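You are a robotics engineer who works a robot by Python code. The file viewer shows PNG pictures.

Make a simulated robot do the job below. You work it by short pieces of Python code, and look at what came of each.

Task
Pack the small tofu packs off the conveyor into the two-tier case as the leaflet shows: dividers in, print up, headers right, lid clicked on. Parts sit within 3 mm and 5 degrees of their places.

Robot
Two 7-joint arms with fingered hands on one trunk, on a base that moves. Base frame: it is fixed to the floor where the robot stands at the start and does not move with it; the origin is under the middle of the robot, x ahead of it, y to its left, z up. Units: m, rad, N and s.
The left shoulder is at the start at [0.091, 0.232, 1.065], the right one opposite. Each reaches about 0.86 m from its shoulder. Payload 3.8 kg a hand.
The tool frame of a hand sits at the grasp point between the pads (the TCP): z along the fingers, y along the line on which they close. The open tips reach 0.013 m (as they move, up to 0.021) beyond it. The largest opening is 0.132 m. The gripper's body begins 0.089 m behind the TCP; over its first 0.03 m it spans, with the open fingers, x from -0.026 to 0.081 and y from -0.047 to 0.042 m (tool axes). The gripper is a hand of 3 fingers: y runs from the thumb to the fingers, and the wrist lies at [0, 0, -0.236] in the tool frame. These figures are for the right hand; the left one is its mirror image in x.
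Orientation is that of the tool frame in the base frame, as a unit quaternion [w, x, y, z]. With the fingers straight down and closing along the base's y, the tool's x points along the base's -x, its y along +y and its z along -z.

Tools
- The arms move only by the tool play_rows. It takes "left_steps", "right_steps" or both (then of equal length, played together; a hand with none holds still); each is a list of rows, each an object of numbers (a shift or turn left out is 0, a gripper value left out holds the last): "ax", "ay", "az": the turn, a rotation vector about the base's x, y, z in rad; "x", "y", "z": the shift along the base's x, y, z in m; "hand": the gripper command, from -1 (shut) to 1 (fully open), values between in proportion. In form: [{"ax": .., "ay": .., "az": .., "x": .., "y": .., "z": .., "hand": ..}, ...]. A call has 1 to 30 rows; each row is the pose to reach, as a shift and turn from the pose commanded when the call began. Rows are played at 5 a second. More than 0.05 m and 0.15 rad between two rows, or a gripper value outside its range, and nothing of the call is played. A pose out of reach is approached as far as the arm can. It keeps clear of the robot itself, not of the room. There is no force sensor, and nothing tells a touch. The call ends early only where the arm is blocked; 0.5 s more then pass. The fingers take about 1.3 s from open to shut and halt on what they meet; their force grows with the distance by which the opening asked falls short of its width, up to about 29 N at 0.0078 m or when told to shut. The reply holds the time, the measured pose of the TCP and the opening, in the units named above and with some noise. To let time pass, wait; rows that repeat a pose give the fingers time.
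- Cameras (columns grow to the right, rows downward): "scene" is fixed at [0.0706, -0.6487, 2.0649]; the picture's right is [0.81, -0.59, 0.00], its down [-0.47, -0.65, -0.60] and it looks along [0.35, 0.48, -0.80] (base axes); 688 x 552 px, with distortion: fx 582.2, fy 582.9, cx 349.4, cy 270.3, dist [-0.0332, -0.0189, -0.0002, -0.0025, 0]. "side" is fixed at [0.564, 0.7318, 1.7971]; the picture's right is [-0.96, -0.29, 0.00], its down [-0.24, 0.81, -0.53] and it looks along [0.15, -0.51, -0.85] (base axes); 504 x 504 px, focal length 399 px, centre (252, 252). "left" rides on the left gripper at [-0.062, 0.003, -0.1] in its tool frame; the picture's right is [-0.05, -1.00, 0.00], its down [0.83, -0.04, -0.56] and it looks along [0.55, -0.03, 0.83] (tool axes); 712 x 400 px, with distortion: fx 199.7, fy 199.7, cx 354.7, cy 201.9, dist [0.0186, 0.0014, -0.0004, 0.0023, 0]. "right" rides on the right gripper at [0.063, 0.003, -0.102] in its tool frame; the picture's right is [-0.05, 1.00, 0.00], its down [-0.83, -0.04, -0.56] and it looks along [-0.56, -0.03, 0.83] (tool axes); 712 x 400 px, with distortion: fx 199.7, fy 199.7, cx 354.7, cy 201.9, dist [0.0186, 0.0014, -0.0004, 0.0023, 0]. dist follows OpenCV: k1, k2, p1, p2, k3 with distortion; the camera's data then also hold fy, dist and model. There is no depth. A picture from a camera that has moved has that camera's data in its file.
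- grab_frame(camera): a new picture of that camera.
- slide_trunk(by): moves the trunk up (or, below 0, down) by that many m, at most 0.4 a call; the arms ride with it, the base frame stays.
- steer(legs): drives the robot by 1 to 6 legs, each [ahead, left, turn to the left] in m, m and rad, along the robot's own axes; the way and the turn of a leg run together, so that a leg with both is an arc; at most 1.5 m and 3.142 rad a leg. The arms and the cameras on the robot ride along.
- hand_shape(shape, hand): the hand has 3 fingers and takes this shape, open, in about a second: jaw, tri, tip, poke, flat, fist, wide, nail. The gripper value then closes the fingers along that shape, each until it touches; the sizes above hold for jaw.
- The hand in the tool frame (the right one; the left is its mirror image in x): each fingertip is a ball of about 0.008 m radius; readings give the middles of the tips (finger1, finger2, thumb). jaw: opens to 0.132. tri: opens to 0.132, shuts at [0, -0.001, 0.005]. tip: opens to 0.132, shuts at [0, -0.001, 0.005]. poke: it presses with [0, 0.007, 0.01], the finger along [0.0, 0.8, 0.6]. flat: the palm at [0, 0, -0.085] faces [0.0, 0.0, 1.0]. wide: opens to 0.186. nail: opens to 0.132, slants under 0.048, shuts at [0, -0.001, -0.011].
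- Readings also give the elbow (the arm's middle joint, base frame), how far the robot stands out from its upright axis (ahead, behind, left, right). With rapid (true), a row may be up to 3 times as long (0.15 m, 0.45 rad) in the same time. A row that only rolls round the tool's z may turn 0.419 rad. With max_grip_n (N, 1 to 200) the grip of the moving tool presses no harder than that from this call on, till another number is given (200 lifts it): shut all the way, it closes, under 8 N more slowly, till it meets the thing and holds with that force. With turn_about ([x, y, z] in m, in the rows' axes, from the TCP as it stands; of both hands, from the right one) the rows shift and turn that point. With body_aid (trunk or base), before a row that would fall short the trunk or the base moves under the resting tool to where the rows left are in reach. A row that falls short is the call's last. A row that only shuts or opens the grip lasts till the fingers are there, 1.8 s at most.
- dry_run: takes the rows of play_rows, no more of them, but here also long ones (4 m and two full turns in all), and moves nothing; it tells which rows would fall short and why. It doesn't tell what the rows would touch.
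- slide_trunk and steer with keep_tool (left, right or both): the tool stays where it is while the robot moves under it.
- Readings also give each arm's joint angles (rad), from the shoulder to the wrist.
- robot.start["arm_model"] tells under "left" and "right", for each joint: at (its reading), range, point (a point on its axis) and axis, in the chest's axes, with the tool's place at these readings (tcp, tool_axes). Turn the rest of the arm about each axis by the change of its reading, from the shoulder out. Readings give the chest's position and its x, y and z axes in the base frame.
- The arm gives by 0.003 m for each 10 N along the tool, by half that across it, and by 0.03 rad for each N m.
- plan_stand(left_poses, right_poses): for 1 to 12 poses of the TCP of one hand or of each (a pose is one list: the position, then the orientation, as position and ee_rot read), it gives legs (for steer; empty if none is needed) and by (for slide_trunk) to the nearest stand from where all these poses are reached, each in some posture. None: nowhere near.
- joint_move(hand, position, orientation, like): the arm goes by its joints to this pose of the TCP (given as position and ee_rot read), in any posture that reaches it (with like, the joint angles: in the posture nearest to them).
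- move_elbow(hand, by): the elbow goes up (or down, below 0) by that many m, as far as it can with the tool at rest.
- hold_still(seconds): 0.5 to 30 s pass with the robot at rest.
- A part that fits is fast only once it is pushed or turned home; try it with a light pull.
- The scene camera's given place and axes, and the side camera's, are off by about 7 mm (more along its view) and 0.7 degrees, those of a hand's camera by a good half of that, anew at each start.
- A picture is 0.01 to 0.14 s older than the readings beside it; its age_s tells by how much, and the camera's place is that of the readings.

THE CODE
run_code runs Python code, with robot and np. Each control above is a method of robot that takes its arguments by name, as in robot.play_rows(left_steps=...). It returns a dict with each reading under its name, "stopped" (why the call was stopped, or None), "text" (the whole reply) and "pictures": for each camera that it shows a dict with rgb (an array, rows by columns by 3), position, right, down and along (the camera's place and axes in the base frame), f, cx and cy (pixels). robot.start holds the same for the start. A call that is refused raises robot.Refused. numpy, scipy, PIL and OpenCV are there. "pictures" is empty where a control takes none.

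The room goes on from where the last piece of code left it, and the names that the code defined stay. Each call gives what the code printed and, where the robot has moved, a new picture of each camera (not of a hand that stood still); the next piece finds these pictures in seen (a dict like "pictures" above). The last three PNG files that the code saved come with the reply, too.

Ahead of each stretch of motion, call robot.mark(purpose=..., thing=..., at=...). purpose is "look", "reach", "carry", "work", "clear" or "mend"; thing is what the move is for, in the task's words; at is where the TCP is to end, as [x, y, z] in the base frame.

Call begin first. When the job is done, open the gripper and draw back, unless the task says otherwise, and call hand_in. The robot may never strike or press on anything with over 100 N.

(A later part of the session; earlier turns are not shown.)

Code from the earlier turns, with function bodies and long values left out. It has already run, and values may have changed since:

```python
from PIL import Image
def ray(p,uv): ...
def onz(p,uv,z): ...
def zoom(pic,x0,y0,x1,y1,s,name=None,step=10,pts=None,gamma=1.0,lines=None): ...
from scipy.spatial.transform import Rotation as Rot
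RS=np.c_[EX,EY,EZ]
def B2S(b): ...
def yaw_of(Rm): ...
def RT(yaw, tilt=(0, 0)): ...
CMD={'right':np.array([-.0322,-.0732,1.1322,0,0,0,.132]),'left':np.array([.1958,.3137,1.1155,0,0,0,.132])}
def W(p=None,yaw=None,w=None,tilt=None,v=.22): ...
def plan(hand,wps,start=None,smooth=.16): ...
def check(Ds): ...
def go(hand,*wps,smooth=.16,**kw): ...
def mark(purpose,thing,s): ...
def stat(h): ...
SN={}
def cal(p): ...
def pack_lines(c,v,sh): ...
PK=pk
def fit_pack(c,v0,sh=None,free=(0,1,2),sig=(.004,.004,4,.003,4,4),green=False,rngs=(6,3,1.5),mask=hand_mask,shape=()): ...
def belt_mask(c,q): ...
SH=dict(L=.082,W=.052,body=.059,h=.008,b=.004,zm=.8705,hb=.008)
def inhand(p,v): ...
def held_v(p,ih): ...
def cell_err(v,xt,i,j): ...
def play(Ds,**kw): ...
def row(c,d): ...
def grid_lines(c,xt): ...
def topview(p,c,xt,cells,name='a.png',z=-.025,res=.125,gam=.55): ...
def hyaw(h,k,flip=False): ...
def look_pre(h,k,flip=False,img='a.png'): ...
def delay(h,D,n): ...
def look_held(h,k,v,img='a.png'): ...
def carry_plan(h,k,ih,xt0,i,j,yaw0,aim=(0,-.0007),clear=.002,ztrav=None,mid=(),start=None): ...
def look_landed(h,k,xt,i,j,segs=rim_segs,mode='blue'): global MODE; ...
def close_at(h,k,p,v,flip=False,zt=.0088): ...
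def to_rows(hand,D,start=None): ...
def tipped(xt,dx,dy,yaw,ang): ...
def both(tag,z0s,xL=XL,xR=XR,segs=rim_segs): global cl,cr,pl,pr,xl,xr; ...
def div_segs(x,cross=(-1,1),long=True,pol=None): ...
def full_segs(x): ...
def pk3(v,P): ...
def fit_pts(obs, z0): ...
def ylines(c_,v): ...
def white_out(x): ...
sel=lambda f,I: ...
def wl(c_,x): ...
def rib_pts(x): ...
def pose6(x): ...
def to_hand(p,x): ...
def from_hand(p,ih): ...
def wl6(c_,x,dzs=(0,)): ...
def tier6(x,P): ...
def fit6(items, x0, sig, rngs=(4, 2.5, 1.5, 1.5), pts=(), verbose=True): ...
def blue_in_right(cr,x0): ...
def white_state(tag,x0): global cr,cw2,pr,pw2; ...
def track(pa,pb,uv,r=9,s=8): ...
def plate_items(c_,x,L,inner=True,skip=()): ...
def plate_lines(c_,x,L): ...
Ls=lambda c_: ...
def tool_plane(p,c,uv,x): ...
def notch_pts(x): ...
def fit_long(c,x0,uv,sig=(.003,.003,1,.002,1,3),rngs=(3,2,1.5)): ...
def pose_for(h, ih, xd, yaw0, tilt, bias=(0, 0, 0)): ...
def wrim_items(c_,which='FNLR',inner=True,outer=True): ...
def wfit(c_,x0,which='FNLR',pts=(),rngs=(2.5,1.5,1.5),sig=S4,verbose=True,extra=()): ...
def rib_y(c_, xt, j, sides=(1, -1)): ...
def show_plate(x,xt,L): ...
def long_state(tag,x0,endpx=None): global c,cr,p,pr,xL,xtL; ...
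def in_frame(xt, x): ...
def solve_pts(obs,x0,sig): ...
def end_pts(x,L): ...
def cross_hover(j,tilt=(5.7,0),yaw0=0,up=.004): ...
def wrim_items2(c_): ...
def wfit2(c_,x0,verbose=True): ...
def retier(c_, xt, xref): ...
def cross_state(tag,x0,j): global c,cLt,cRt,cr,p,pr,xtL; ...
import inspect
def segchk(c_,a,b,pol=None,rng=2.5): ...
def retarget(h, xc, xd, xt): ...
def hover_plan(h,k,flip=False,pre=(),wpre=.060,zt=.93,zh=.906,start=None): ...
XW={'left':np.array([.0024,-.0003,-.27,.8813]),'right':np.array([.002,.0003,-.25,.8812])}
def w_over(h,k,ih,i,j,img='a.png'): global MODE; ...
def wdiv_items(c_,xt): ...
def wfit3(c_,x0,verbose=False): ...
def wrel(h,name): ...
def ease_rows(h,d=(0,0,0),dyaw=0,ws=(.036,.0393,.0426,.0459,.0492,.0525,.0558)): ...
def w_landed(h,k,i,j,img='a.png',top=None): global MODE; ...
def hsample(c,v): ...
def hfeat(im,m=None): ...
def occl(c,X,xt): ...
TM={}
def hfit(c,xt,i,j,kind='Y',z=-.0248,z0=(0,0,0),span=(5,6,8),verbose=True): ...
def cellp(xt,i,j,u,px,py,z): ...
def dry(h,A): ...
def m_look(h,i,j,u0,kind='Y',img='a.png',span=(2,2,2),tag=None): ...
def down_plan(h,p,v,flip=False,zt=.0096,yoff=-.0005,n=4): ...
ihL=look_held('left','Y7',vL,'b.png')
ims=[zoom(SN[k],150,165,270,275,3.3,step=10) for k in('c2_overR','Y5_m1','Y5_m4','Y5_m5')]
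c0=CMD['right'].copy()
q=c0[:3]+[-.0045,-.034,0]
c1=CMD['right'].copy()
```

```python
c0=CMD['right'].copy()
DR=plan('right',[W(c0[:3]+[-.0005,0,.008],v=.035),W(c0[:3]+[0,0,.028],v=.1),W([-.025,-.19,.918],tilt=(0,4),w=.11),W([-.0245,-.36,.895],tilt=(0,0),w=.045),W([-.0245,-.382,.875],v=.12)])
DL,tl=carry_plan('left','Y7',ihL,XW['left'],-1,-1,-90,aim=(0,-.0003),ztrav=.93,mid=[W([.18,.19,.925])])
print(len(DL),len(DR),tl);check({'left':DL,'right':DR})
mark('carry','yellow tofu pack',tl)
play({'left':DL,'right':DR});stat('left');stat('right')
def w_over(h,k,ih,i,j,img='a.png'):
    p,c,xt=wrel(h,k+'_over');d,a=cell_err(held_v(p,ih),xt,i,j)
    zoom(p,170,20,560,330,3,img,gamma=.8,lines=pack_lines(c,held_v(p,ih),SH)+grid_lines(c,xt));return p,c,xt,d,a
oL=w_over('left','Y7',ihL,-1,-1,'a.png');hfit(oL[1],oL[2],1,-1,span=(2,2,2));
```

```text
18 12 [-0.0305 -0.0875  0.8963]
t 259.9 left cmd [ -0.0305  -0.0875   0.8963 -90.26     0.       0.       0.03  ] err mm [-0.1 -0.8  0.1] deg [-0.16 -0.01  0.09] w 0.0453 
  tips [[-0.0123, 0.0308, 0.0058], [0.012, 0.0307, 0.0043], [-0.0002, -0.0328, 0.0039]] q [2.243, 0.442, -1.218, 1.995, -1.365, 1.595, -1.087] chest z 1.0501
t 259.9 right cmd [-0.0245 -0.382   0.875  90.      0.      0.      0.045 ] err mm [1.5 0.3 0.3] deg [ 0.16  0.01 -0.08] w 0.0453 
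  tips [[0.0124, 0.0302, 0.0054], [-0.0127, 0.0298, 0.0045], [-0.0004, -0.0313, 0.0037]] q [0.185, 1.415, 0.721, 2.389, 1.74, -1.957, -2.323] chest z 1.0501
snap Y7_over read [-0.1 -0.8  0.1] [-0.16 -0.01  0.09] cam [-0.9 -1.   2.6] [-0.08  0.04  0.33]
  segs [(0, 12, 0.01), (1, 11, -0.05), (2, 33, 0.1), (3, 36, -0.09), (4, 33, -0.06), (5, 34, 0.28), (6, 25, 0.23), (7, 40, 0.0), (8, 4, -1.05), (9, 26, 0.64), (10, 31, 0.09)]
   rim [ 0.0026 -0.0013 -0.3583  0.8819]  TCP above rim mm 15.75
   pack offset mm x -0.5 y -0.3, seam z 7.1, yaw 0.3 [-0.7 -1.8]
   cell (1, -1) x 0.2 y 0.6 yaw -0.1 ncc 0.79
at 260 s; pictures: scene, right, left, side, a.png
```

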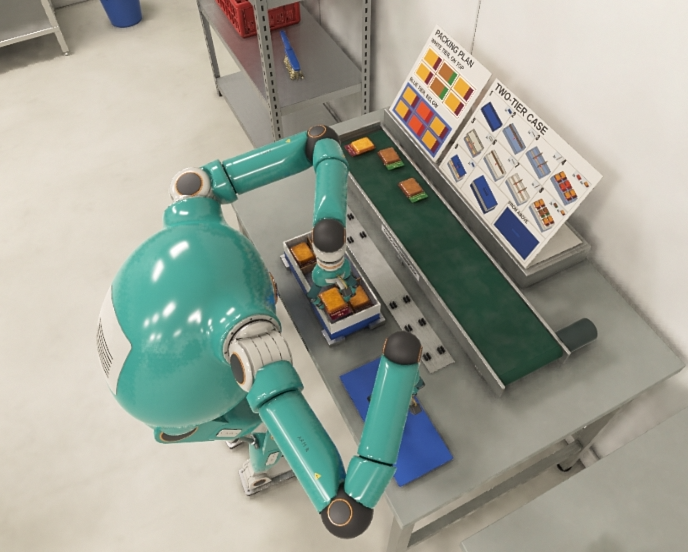

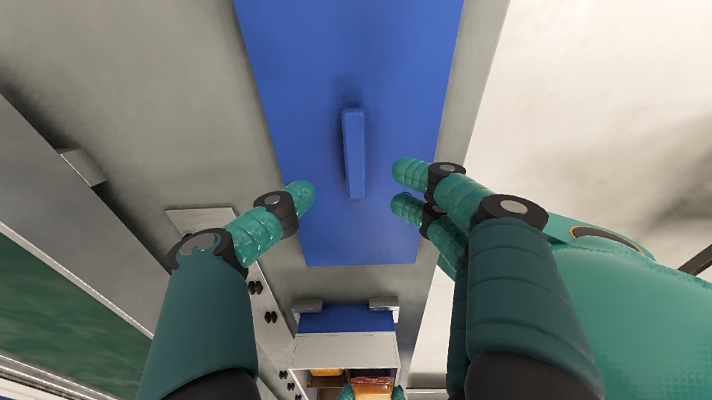

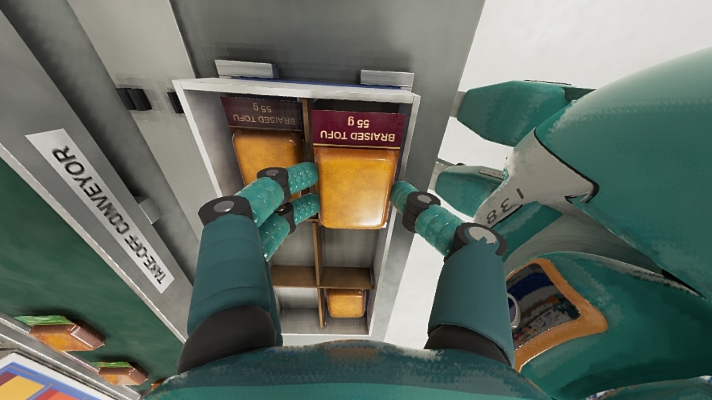

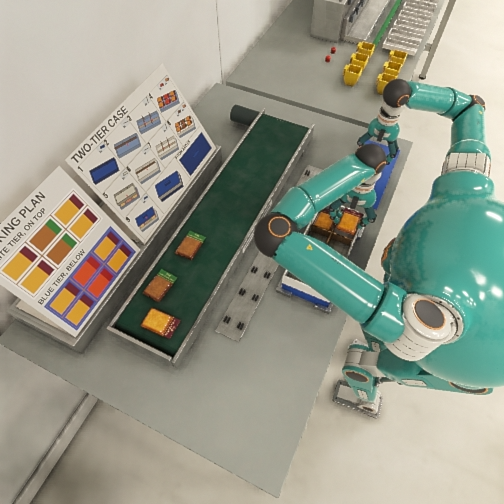

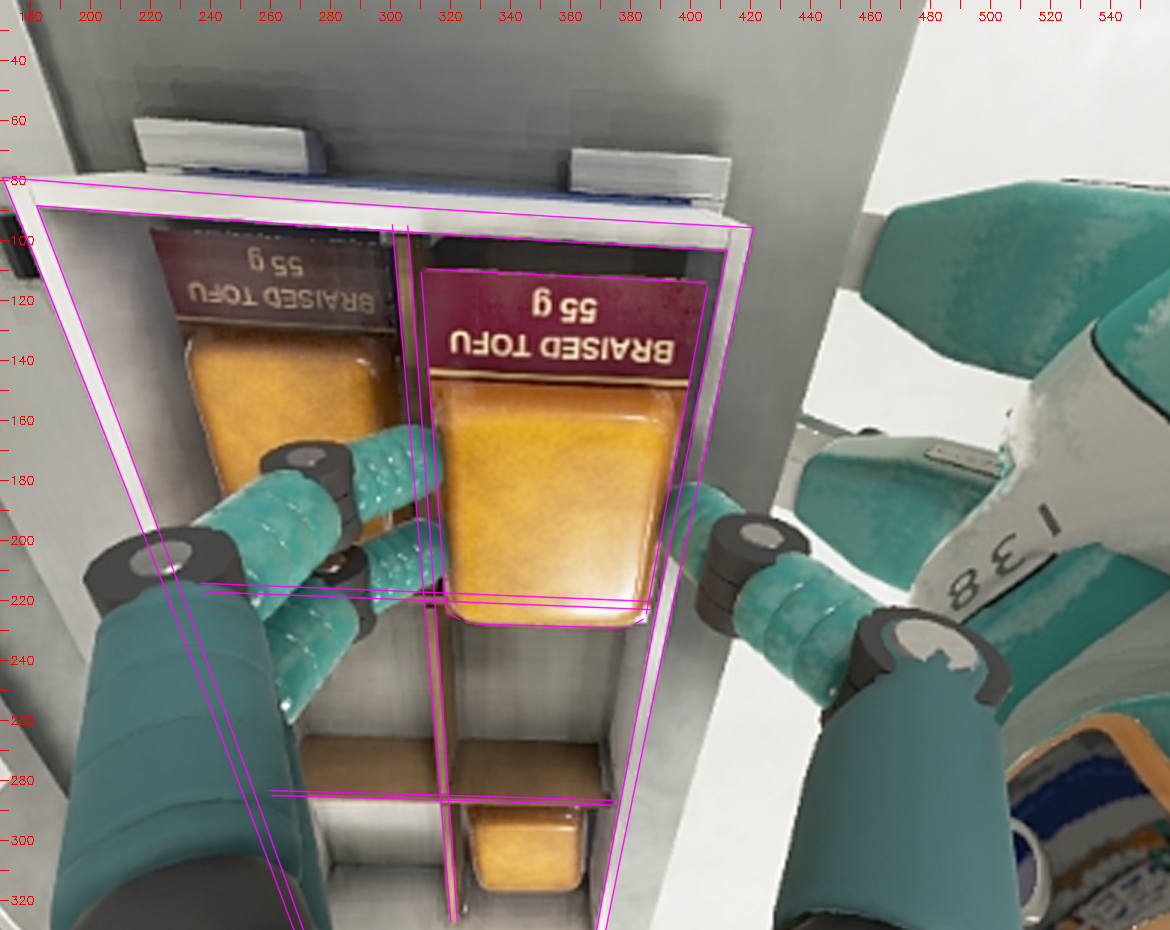

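```python
def w_landed(h,k,i,j,img='a.png'):
    p,c,xt=wrel(h,k+'_in');u,v=hfit(c,xt,i,j,k[0],span=(4,5,8))
    topview(p,c,xt,[(i,j)],img);t=np.array(Image.open(img));a=zoom(p,250,50,480,246,4,gamma=.7,lines=pack_lines(c,v,SH))
    Image.fromarray(np.hstack([a,t])).save(img);return p,c,xt,u
play({'left':ease_rows('left',(.4,0,-1.1))});stat('left')
iL=w_landed('left','Y7',-1,-1,'a.png')
```

```text
t 261.8 left cmd [ -0.0301  -0.0875   0.8947 -90.26     0.       0.       0.0558] err mm [ 0.2 -0.7 -0.1] deg [-0.16 -0.01  0.09] w 0.0554 
  tips [[-0.0114, 0.0361, 0.0046], [0.0118, 0.0354, 0.0045], [-0.0001, -0.0365, 0.0039]] q [2.238, 0.442, -1.222, 1.997, -1.374, 1.592, -1.089] chest z 1.0501
snap Y7_in read [ 0.2 -0.7 -0.1] [-0.16 -0.01  0.09] cam [-0.4  0.6 -0.9] [-0.15 -0.06  0.18]
  segs [(0, 11, 0.16), (1, 10, 0.07), (2, 32, 0.17), (3, 36, -0.03), (4, 32, -0.13), (5, 35, 0.41), (6, 35, 0.16), (7, 40, -0.15), (8, 23, 0.29), (9, 25, 0.64), (10, 31, 0.0)]
   rim [ 0.0027 -0.0002 -0.4373  0.8813]  TCP above rim mm 12.91
   cell (-1, -1) x -0.7 y -1.5 yaw -0.8 ncc 0.93
at 262 s; pictures: scene, left, side, a.png
```

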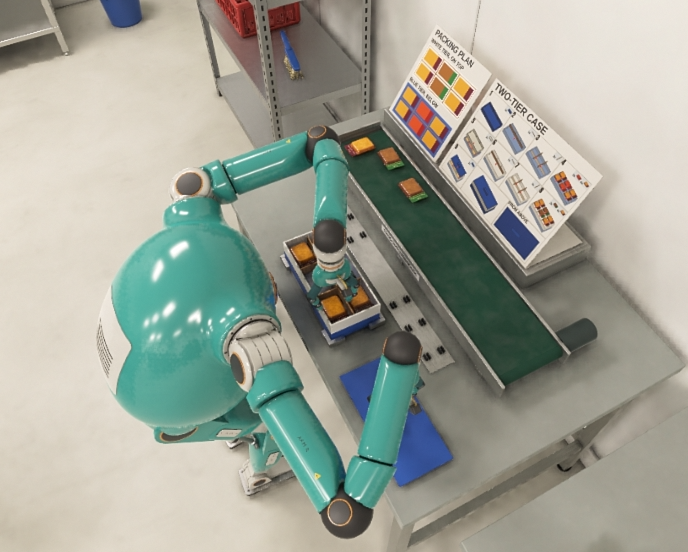

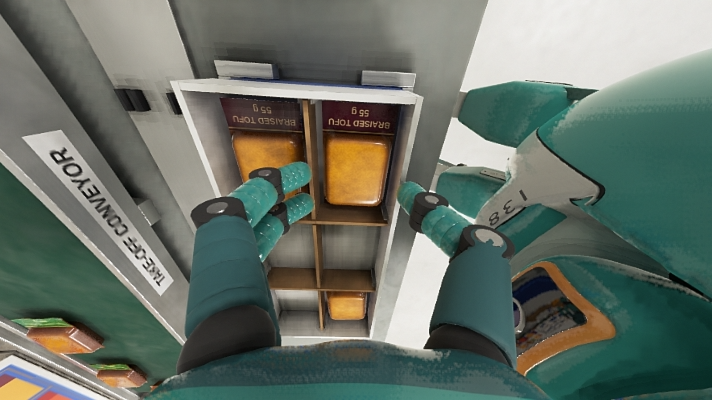

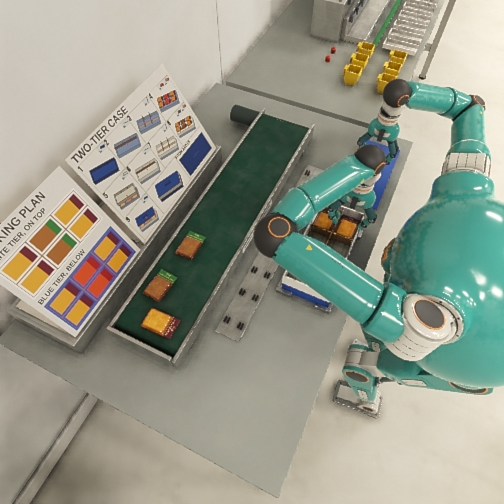

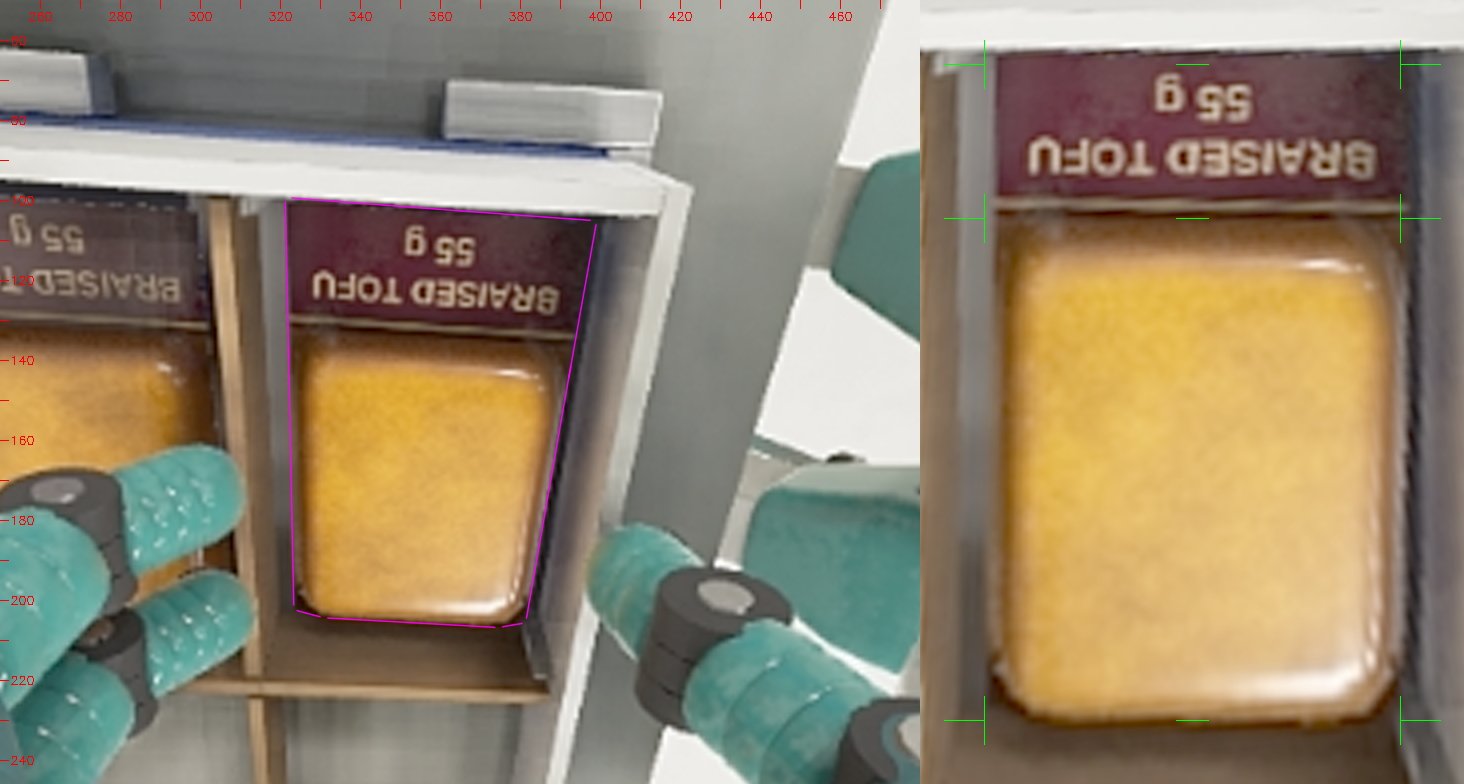

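```python
OFF=.0091
cl=CMD['left'].copy()
DL,gl=hover_plan('left','B1',pre=[W([cl[0]+.002,cl[1]+.002,.912],v=.12)],wpre=.060)
print(len(DL),gl);check({'left':DL});mark('reach','brown tofu pack',gl)
play({'left':DL});stat('left')
pL,cL,vL=look_pre('left','B1',img='b.png');print(vL)
```

```text
15 [0.3412 0.1675 0.8797]
t 265.1 left cmd [  0.3412   0.1675   0.906  -89.7237   0.       0.       0.06  ] err mm [-0.4  0.6 -0.1] deg [ 0.09 -0.07 -0.04] w 0.0589 
  tips [[-0.0121, 0.0376, 0.0052], [0.0119, 0.0372, 0.0052], [0.0004, -0.0381, 0.005]] q [2.096, 0.784, -1.246, 0.908, -1.532, 1.717, -2.543] chest z 1.0505
snap B1_pre read [-0.4  0.6 -0.1] [ 0.09 -0.07 -0.04] cam [-0.6  1.1  1.4] [ 0.08 -0.08  0.05]
   pack in tool mm [-10.    1.5  36.3] yaw diff -0.3 100 0.15
[ 0.3424  0.1584 -0.0389  0.8703]
at 265 s; pictures: scene, left, side, b.png
```

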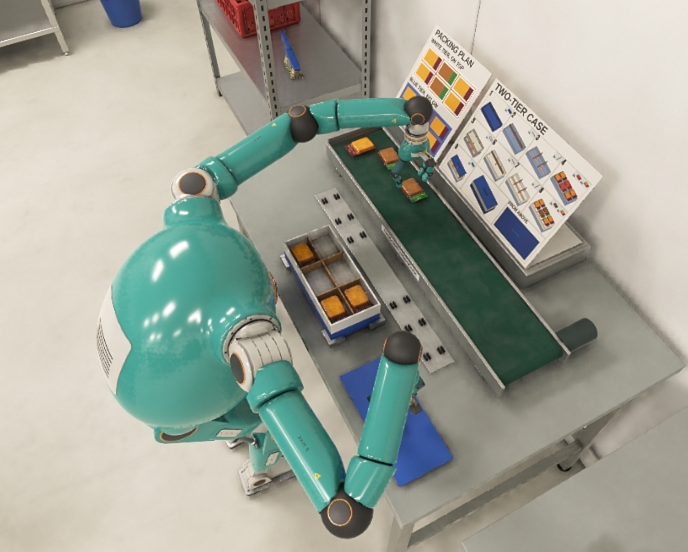

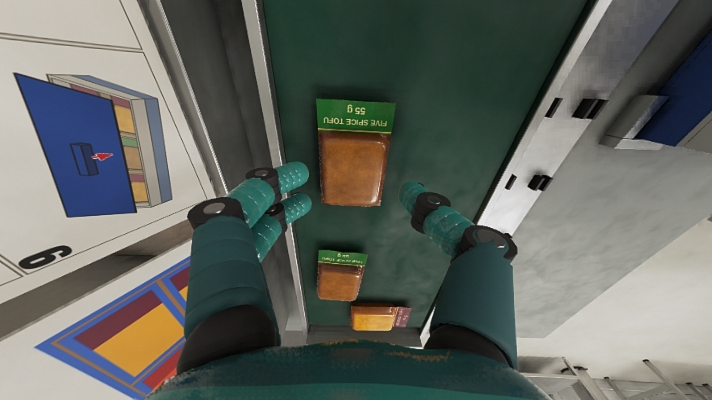

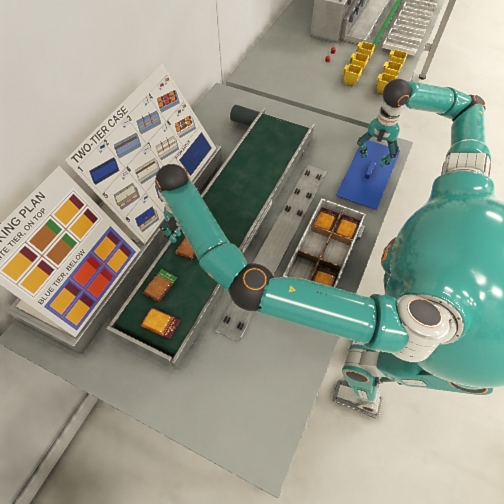

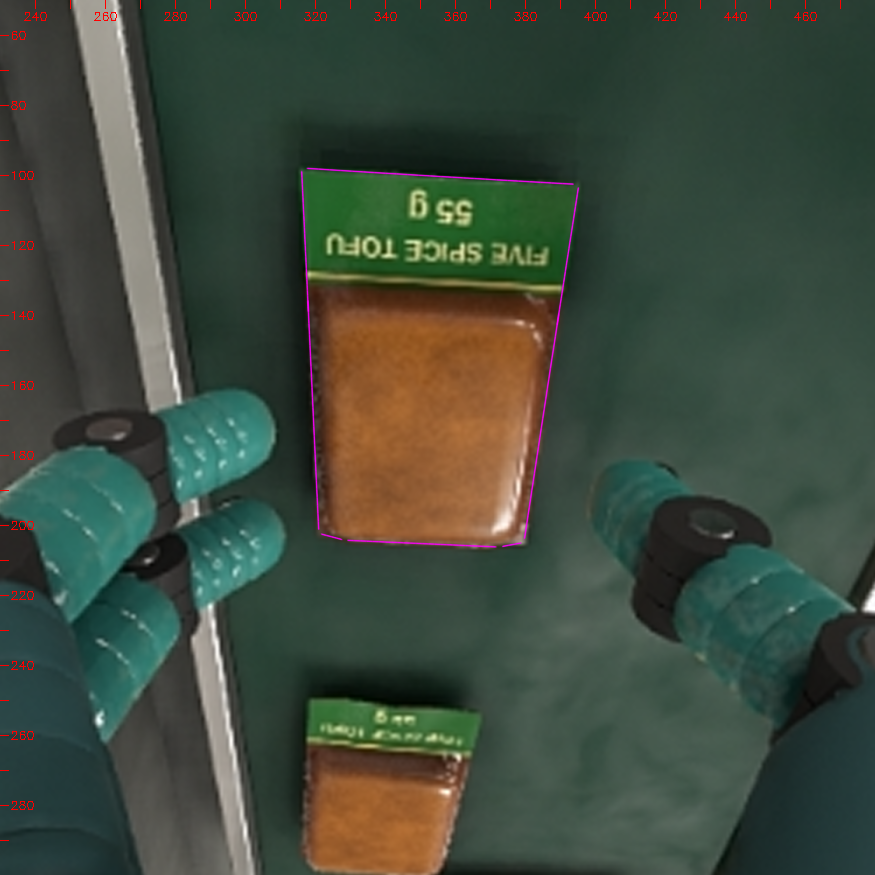

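```python
def take(h,k,p,v,flip=False):
    play({h:down_plan(h,p,v,flip,yoff=0)})
    p,c,v=look_pre(h,k,flip,img='a.png');ih=inhand(p,v);sx=(1 if h=='right' else -1)*(-1 if flip else 1)
    e=np.array([ih[0][0]-sx*(OFF-.0004),ih[0][1]+.0002,ih[0][2]-.0098]);e[np.abs(e)<[.0005,.0006,.0008]]=0
    dy=(v[2]+(90 if h=='right' else -90)+180*flip-yaw_of(p['tool'][1])+180)%360-180
    A=CMD[h].copy();A[:3]+=RT(A[3])@e;A[3]+=dy*(abs(dy)>.3);E=A.copy();E[6]=.030;print('   corr',e*1000,dy)
    play({h:np.array([A,E]) if not np.allclose(A,CMD[h]) else E[None]},max_grip_n=8);stat(h)
    ih=look_held(h,k,v,'b.png');print(np.round(Rot.from_matrix(ih[1]).as_euler('xyz',degrees=True),2));return ih,c,v
PK['B1']=vL
ihL,c,v=take('left','B1',pL,vL)
TM['B']=hfeat(hsample(c,np.r_[v,0,0])[0])
```

```text
left to [  0.3428   0.1662   0.8795 -90.0475   0.       0.       0.06  ]
snap B1_pre read [-0.  -0.6 -1. ] [ 0.01 -0.16  0.29] cam [ 0.2 -1.1  0.3] [ 0.08 -0.13  0.37]
   pack in tool mm [-7.7 -1.3 10. ] yaw diff -0.3 110 0.26
   corr [ 1.0477 -1.1072  0.    ] -0.29918330319617326
t 267.4 left cmd [  0.3417   0.1672   0.8795 -90.0475   0.       0.       0.03  ] err mm [-0.4 -1.8 -1.3] deg [ 0.01 -0.16  0.29] w 0.0465 
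  tips [[-0.0121, 0.0326, 0.0051], [0.0122, 0.0316, 0.0053], [-0.0003, -0.0313, 0.004]] q [2.054, 0.778, -1.253, 0.923, -1.546, 1.672, -2.534] chest z 1.0504
snap B1_held read [-0.4 -1.8 -1.3] [ 0.01 -0.16  0.29] cam [-0.5 -0.2  0.5] [ 0.11 -0.15  0.28]
   held: in tool mm [-8.5  0.4  8.4] tilt [-0.1 -1.5] 106 0.12
[178.44  -0.01  90.2 ]
at 267 s; pictures: scene, left, side, a.png, b.png
```

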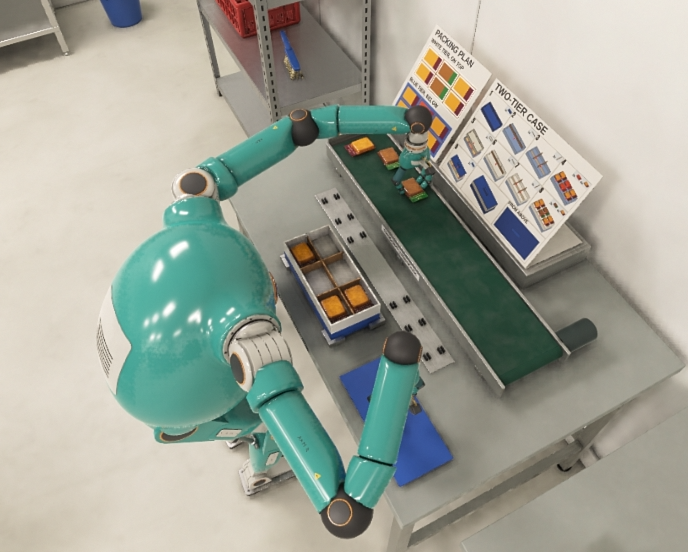

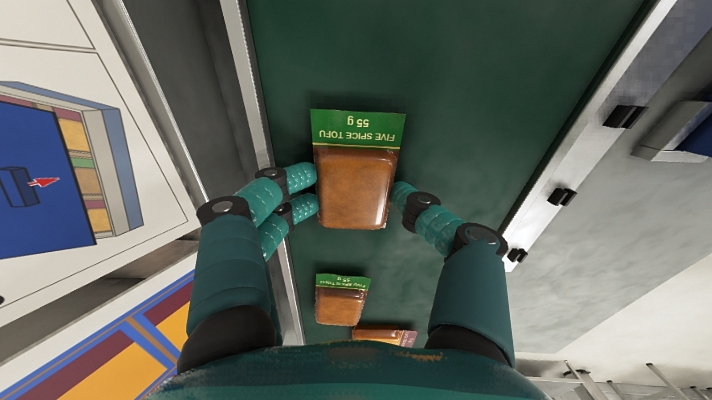

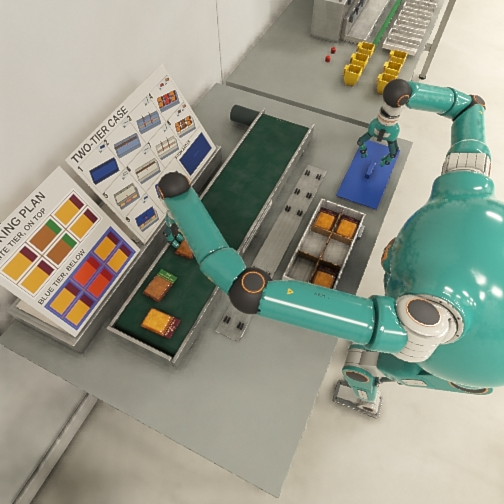

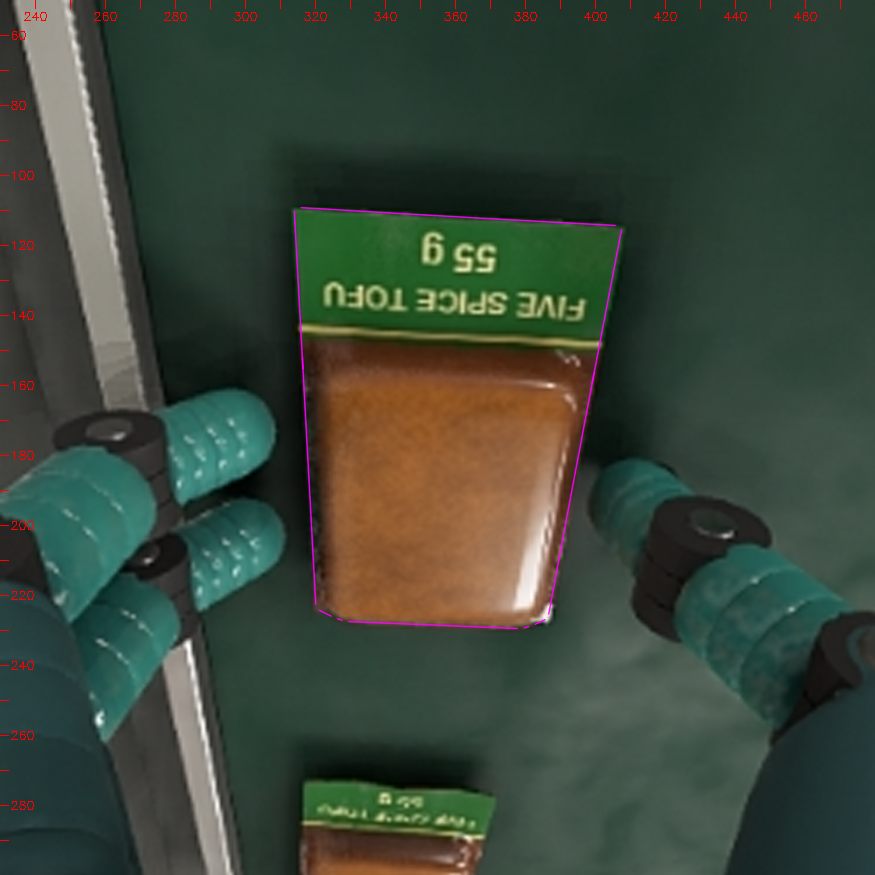

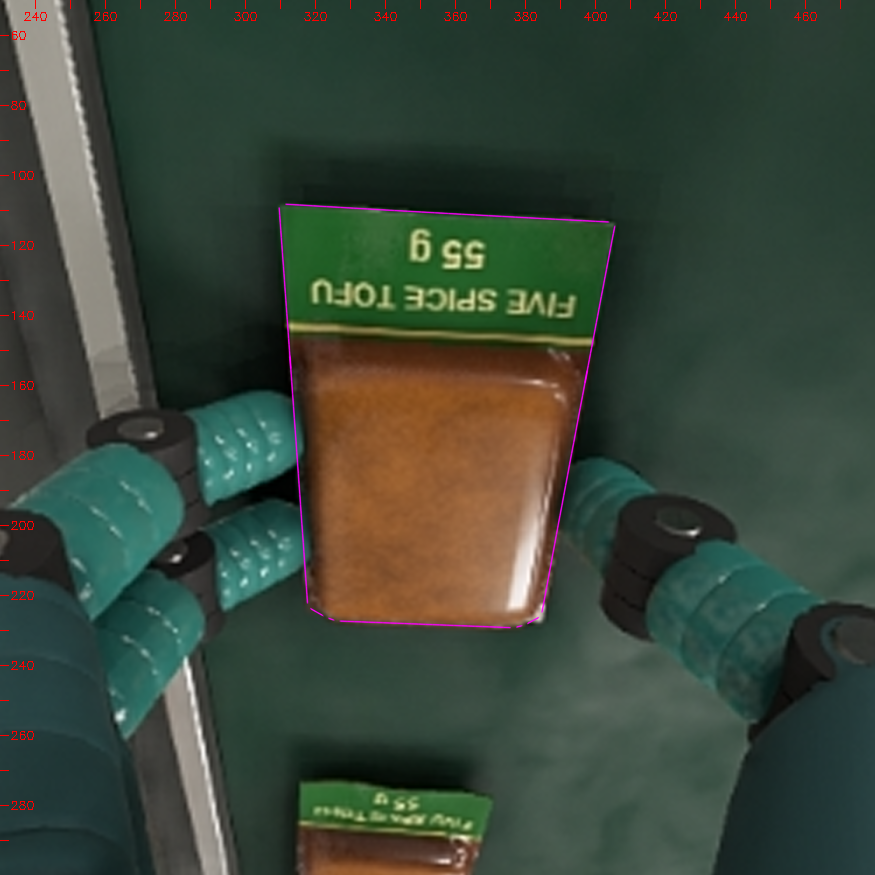

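```python
DL,tl=carry_plan('left','B1',ihL,XW['left'],-1,0,-90,aim=(0.0002,-.0001),ztrav=.93,clear=.0015)
check({'left':DL});mark('carry','brown tofu pack',tl)
play({'left':DL});stat('left')
oL=w_over('left','B1',ihL,-1,0,'a.png')
```

```text
t 271.1 left cmd [ -0.0303   0.0083   0.8958 -90.0675   0.       0.       0.03  ] err mm [-1.  -1.8 -1.1] deg [-0.09  0.07 -0.18] w 0.0459 
  tips [[-0.0123, 0.0302, 0.0056], [0.0123, 0.0312, 0.0051], [-0.0003, -0.0313, 0.004]] q [2.175, 0.73, -1.19, 2.283, -1.323, 1.581, -1.096] chest z 1.0509
snap B1_over read [-1.  -1.8 -1.1] [-0.09  0.07 -0.18] cam [-1.5 -1.2  0.5] [ 0.01  0.11 -0.11]
  segs [(0, 15, -0.11), (1, 15, -0.13), (2, 28, 0.01), (3, 25, -0.18), (4, 32, 0.08), (5, 33, 0.08), (8, 40, 0.11), (9, 3, 0.97), (10, 24, 0.19)]
   rim [ 0.0018 -0.0003 -0.3328  0.8814]  TCP above rim mm 14.15
   pack offset mm x -0.5 y -1.6, seam z 5.8, yaw -0.1 [ 0.1 -1.6]
at 271 s; pictures: scene, left, side, a.png
```

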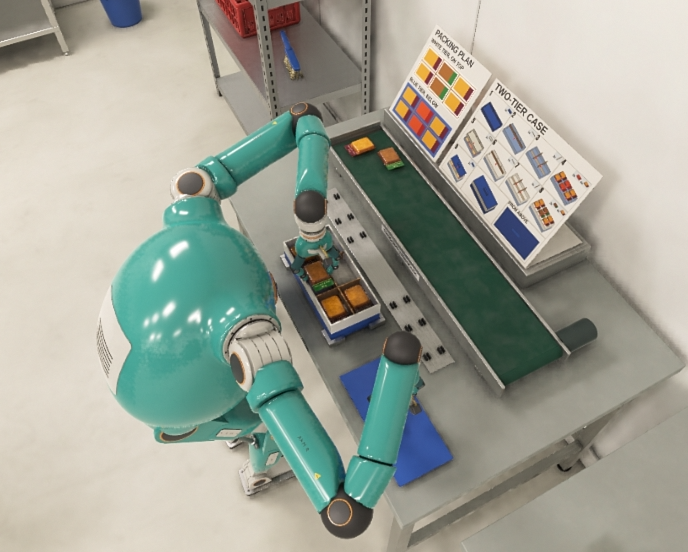

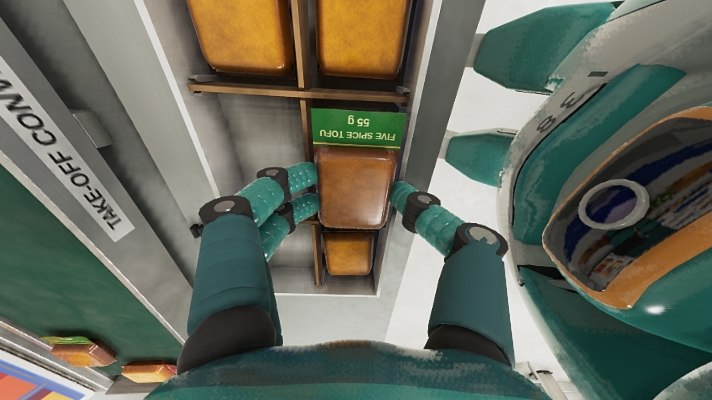

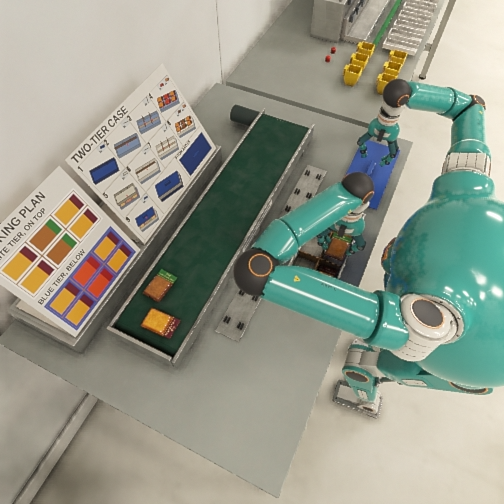

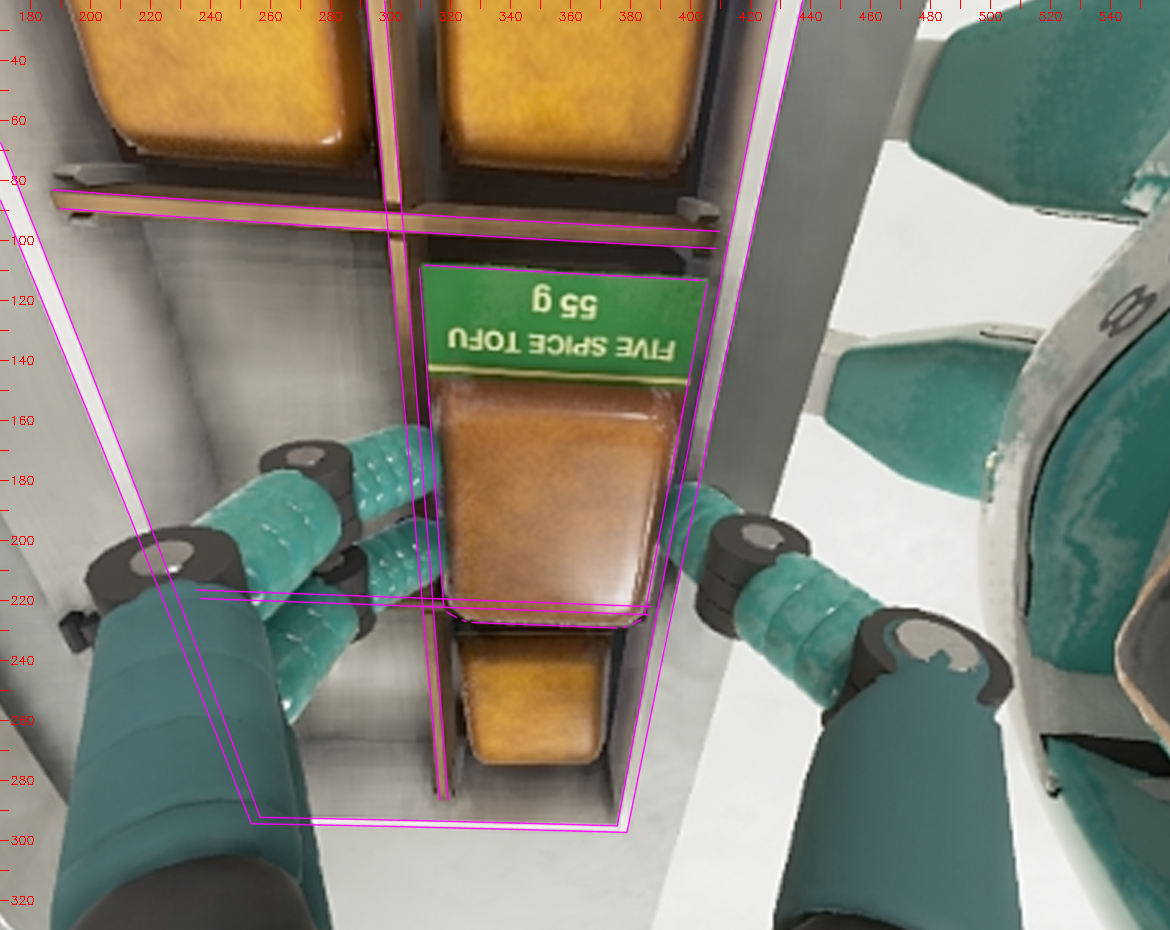

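```python
play({'left':ease_rows('left',(.6,1.5,0))});stat('left')
iL=w_landed('left','B1',-1,0,'a.png')
```

```text
t 273.2 left cmd [ -0.0297   0.0098   0.8953 -90.0675   0.       0.       0.0558] err mm [-0.3 -1.4  0.1] deg [-0.1   0.24 -0.18] w 0.0547 
  tips [[-0.0111, 0.0358, 0.0048], [0.0122, 0.0366, 0.0056], [-0.0001, -0.0362, 0.0036]] q [2.171, 0.737, -1.189, 2.286, -1.325, 1.581, -1.101] chest z 1.0509
snap B1_in read [-0.3 -1.4  0.1] [-0.1   0.24 -0.18] cam [-0.7 -0.6  1.1] [-0.1   0.08 -0.12]
  segs [(0, 13, -0.13), (1, 15, -0.17), (2, 26, 0.0), (3, 29, -0.19), (4, 33, 0.16), (5, 34, 0.16), (8, 40, 0.04), (9, 22, 0.79), (10, 24, 0.13)]
   rim [ 0.0022 -0.0004 -0.3521  0.882 ]  TCP above rim mm 13.87
   cell (-1, 0) x 0.2 y -0.2 yaw 0.6 ncc 0.94
at 273 s; pictures: scene, left, side, a.png
```

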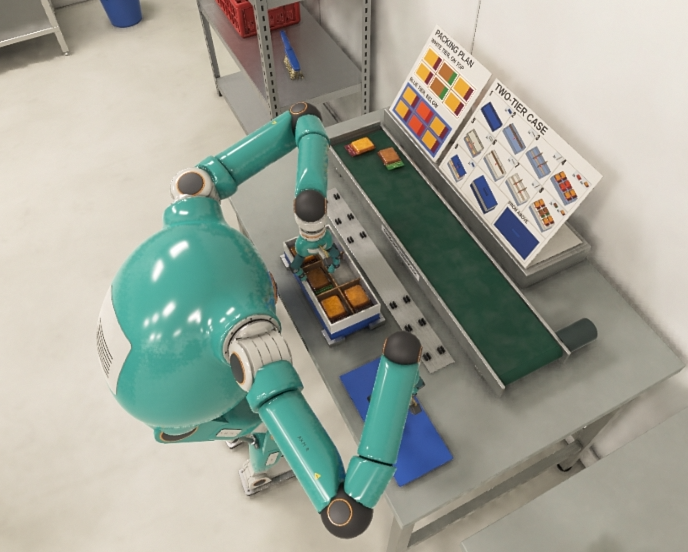

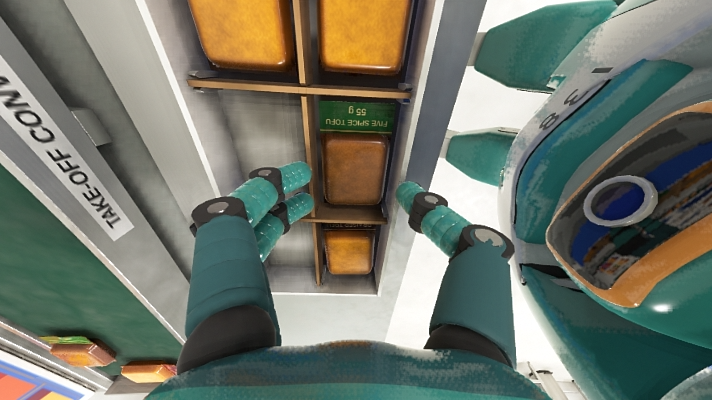

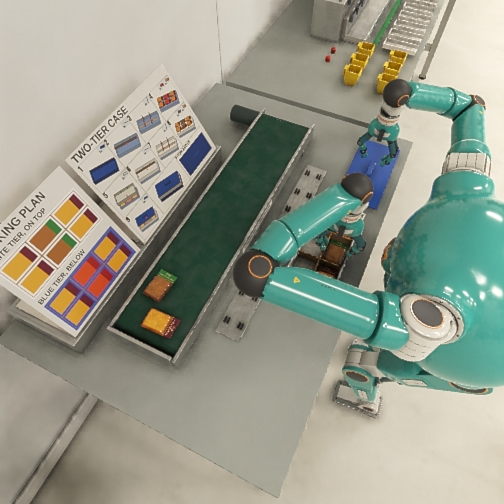

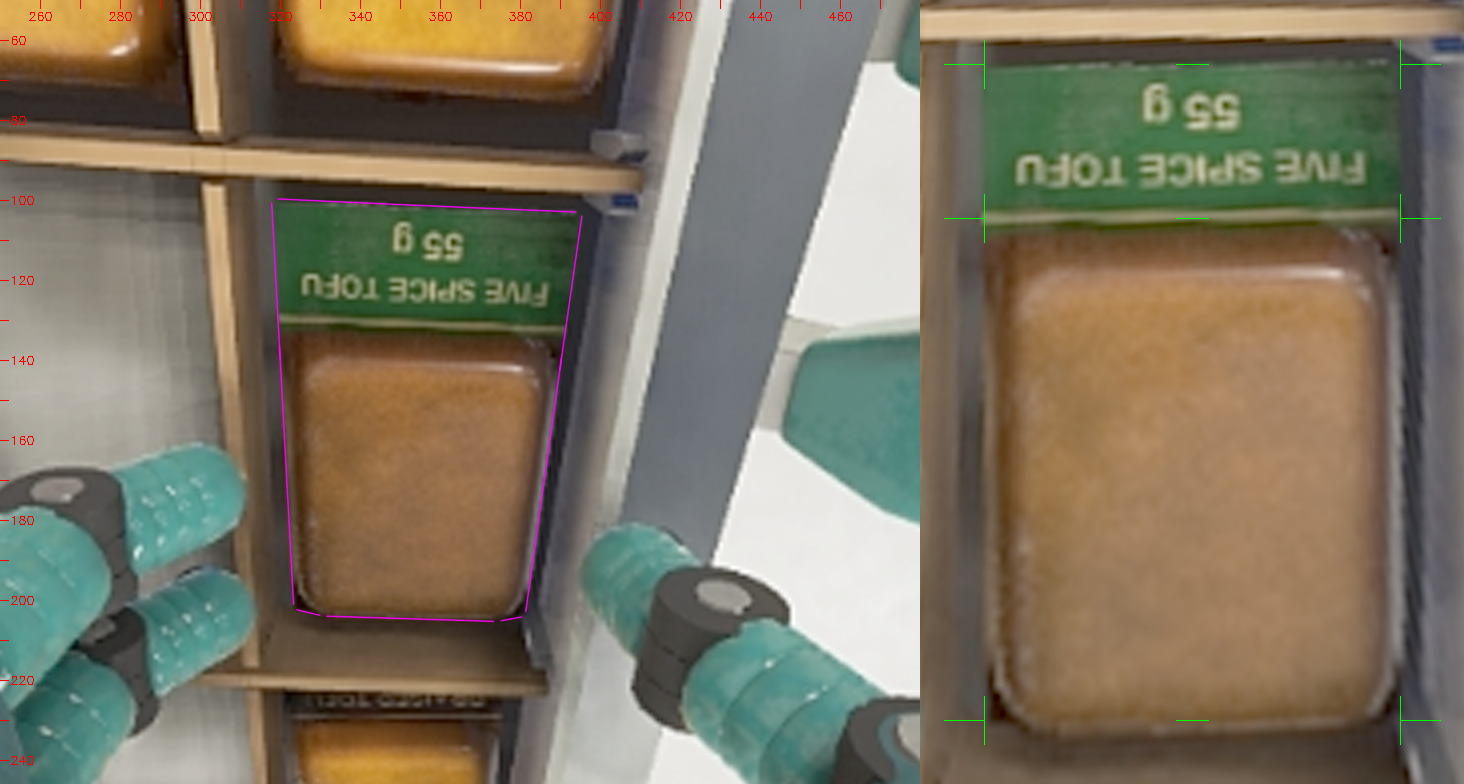

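```python
c=cal(SN['B1_pre']);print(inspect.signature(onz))
for uv in((250,60),(262,60),(272,60),(273,150),(282,150)):
    o=B2S(c['position']);d=ray(c,[uv])[0]@RS;print(uv,(o+d*(.865-o[2])/d[2]).round(4))
cl=CMD['left'].copy()
for flip in(False,True):
    DL,gl=hover_plan('left','B2',flip,pre=[W([cl[0]+.002,cl[1]+.002,.912],v=.12)],wpre=.058)
    D2=np.vstack([DL,row(DL[-1],[0,0,-26])]);I=np.unique(np.linspace(0,len(D2)-1,min(len(D2),30)).round().astype(int))
    print(flip,len(DL),robot.dry_run(left_steps=to_rows('left',D2[I]))['text'][:400])
print(robot.start['arm_model']['left'].keys() if hasattr(robot.start['arm_model']['left'],'keys') else '')
print(str(robot.start['arm_model']['left'])[:1500])
```

```text
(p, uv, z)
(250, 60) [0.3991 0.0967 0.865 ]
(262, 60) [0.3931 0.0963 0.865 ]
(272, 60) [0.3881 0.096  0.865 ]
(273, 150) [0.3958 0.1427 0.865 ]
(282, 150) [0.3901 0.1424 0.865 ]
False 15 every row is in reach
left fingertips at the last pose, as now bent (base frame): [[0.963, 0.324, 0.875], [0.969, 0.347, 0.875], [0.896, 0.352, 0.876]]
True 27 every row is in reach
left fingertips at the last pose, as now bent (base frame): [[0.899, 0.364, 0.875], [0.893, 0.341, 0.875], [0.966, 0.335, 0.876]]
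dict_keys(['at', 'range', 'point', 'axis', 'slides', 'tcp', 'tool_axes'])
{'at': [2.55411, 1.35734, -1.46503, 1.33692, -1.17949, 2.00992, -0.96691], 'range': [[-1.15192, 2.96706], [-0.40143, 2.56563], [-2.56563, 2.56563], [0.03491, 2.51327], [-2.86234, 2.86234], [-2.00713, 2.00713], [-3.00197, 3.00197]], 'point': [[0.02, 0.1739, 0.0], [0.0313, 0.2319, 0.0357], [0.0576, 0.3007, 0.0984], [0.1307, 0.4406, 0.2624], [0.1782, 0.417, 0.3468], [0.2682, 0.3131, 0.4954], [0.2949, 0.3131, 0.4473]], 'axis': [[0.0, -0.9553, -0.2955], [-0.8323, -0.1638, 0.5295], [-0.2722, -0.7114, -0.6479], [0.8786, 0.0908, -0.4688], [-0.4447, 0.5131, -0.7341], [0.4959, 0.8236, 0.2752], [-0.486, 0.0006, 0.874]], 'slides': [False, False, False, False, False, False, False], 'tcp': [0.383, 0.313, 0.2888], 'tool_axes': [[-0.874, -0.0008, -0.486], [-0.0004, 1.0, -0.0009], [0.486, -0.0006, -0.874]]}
at 273 s; pictures: scene, side
```

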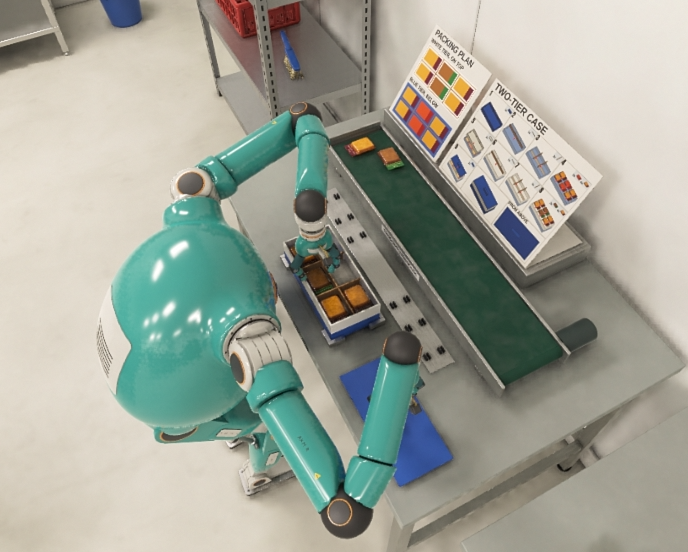

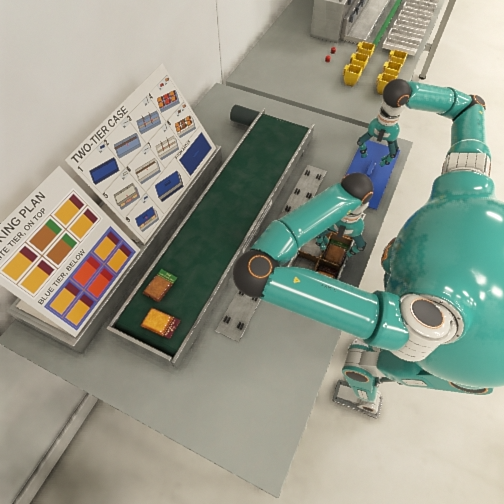

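```python
cl=CMD['left'].copy()
DL,gl=hover_plan('left','B2',pre=[W([cl[0]+.002,cl[1]+.002,.912],v=.12)],wpre=.058)
mark('reach','brown tofu pack',gl);play({'left':DL});stat('left')
pL,cL,vL=look_pre('left','B2',img='b.png');print(vL)
assert np.linalg.norm(vL[:2]-PK['B2'][:2])<.004
PK['B2']=vL
v,n,e=fit_pack(cL,np.r_[PK['Y8'][:3],.8705],mask=belt_mask,free=range(3),sig=(.004,.004,4,.001));print('Y8',v,n,e)
ihL,c,v=take('left','B2',pL,vL)
```

```text
t 276.5 left cmd [  0.3502   0.3096   0.906  -94.6082   0.       0.       0.058 ] err mm [ 0.8 -0.1 -0.7] deg [-0.08 -0.08  0.12] w 0.0573 
  tips [[-0.0111, 0.0358, 0.0048], [0.0122, 0.0366, 0.0056], [-0.0003, -0.0379, 0.0041]] q [2.021, 0.965, -1.197, 0.803, -1.58, 1.731, -2.925] chest z 1.0513
snap B2_pre read [ 0.8 -0.1 -0.7] [-0.08 -0.08  0.12] cam [-0.3 -0.4  1. ] [-0.05 -0.09  0.16]
   pack in tool mm [-8.6  0.8 36.5] yaw diff -0.3 116 0.17
[ 0.3506  0.3007 -4.801   0.8697]
Y8 [  0.2934   0.3909 -88.6578   0.8705] 34 0.23387720833388248
left to [  0.351    0.3096   0.8795 -94.9426   0.       0.       0.058 ]
snap B2_pre read [ 0.3 -0.2 -0.9] [-0.16 -0.01 -0.03] cam [0.2 0.9 0.3] [ 0.03 -0.18  0.02]
   pack in tool mm [-9.5  0.6  9.5] yaw diff 0.3 112 0.18
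   corr [-0.8115  0.8102  0.    ] 0.26238608994447077
t 278.8 left cmd [  0.3517   0.3088   0.8795 -94.9426   0.       0.       0.03  ] err mm [ 1.1  0.8 -1.4] deg [-0.16 -0.01 -0.03] w 0.0467 
  tips [[-0.0128, 0.0309, 0.0054], [0.0124, 0.0314, 0.0055], [-0.0002, -0.0323, 0.0039]] q [1.974, 0.965, -1.199, 0.826, -1.583, 1.684, -2.923] chest z 1.0513
snap B2_held read [ 1.1  0.8 -1.4] [-0.16 -0.01 -0.03] cam [0.1 1.5 1.8] [-0.03 -0.09  0.08]
   held: in tool mm [-9.1  0.1  8.1] tilt [-0.4 -1.5] 116 0.09
[178.58   0.38  89.96]
at 279 s; pictures: scene, left, side, a.png, b.png
```

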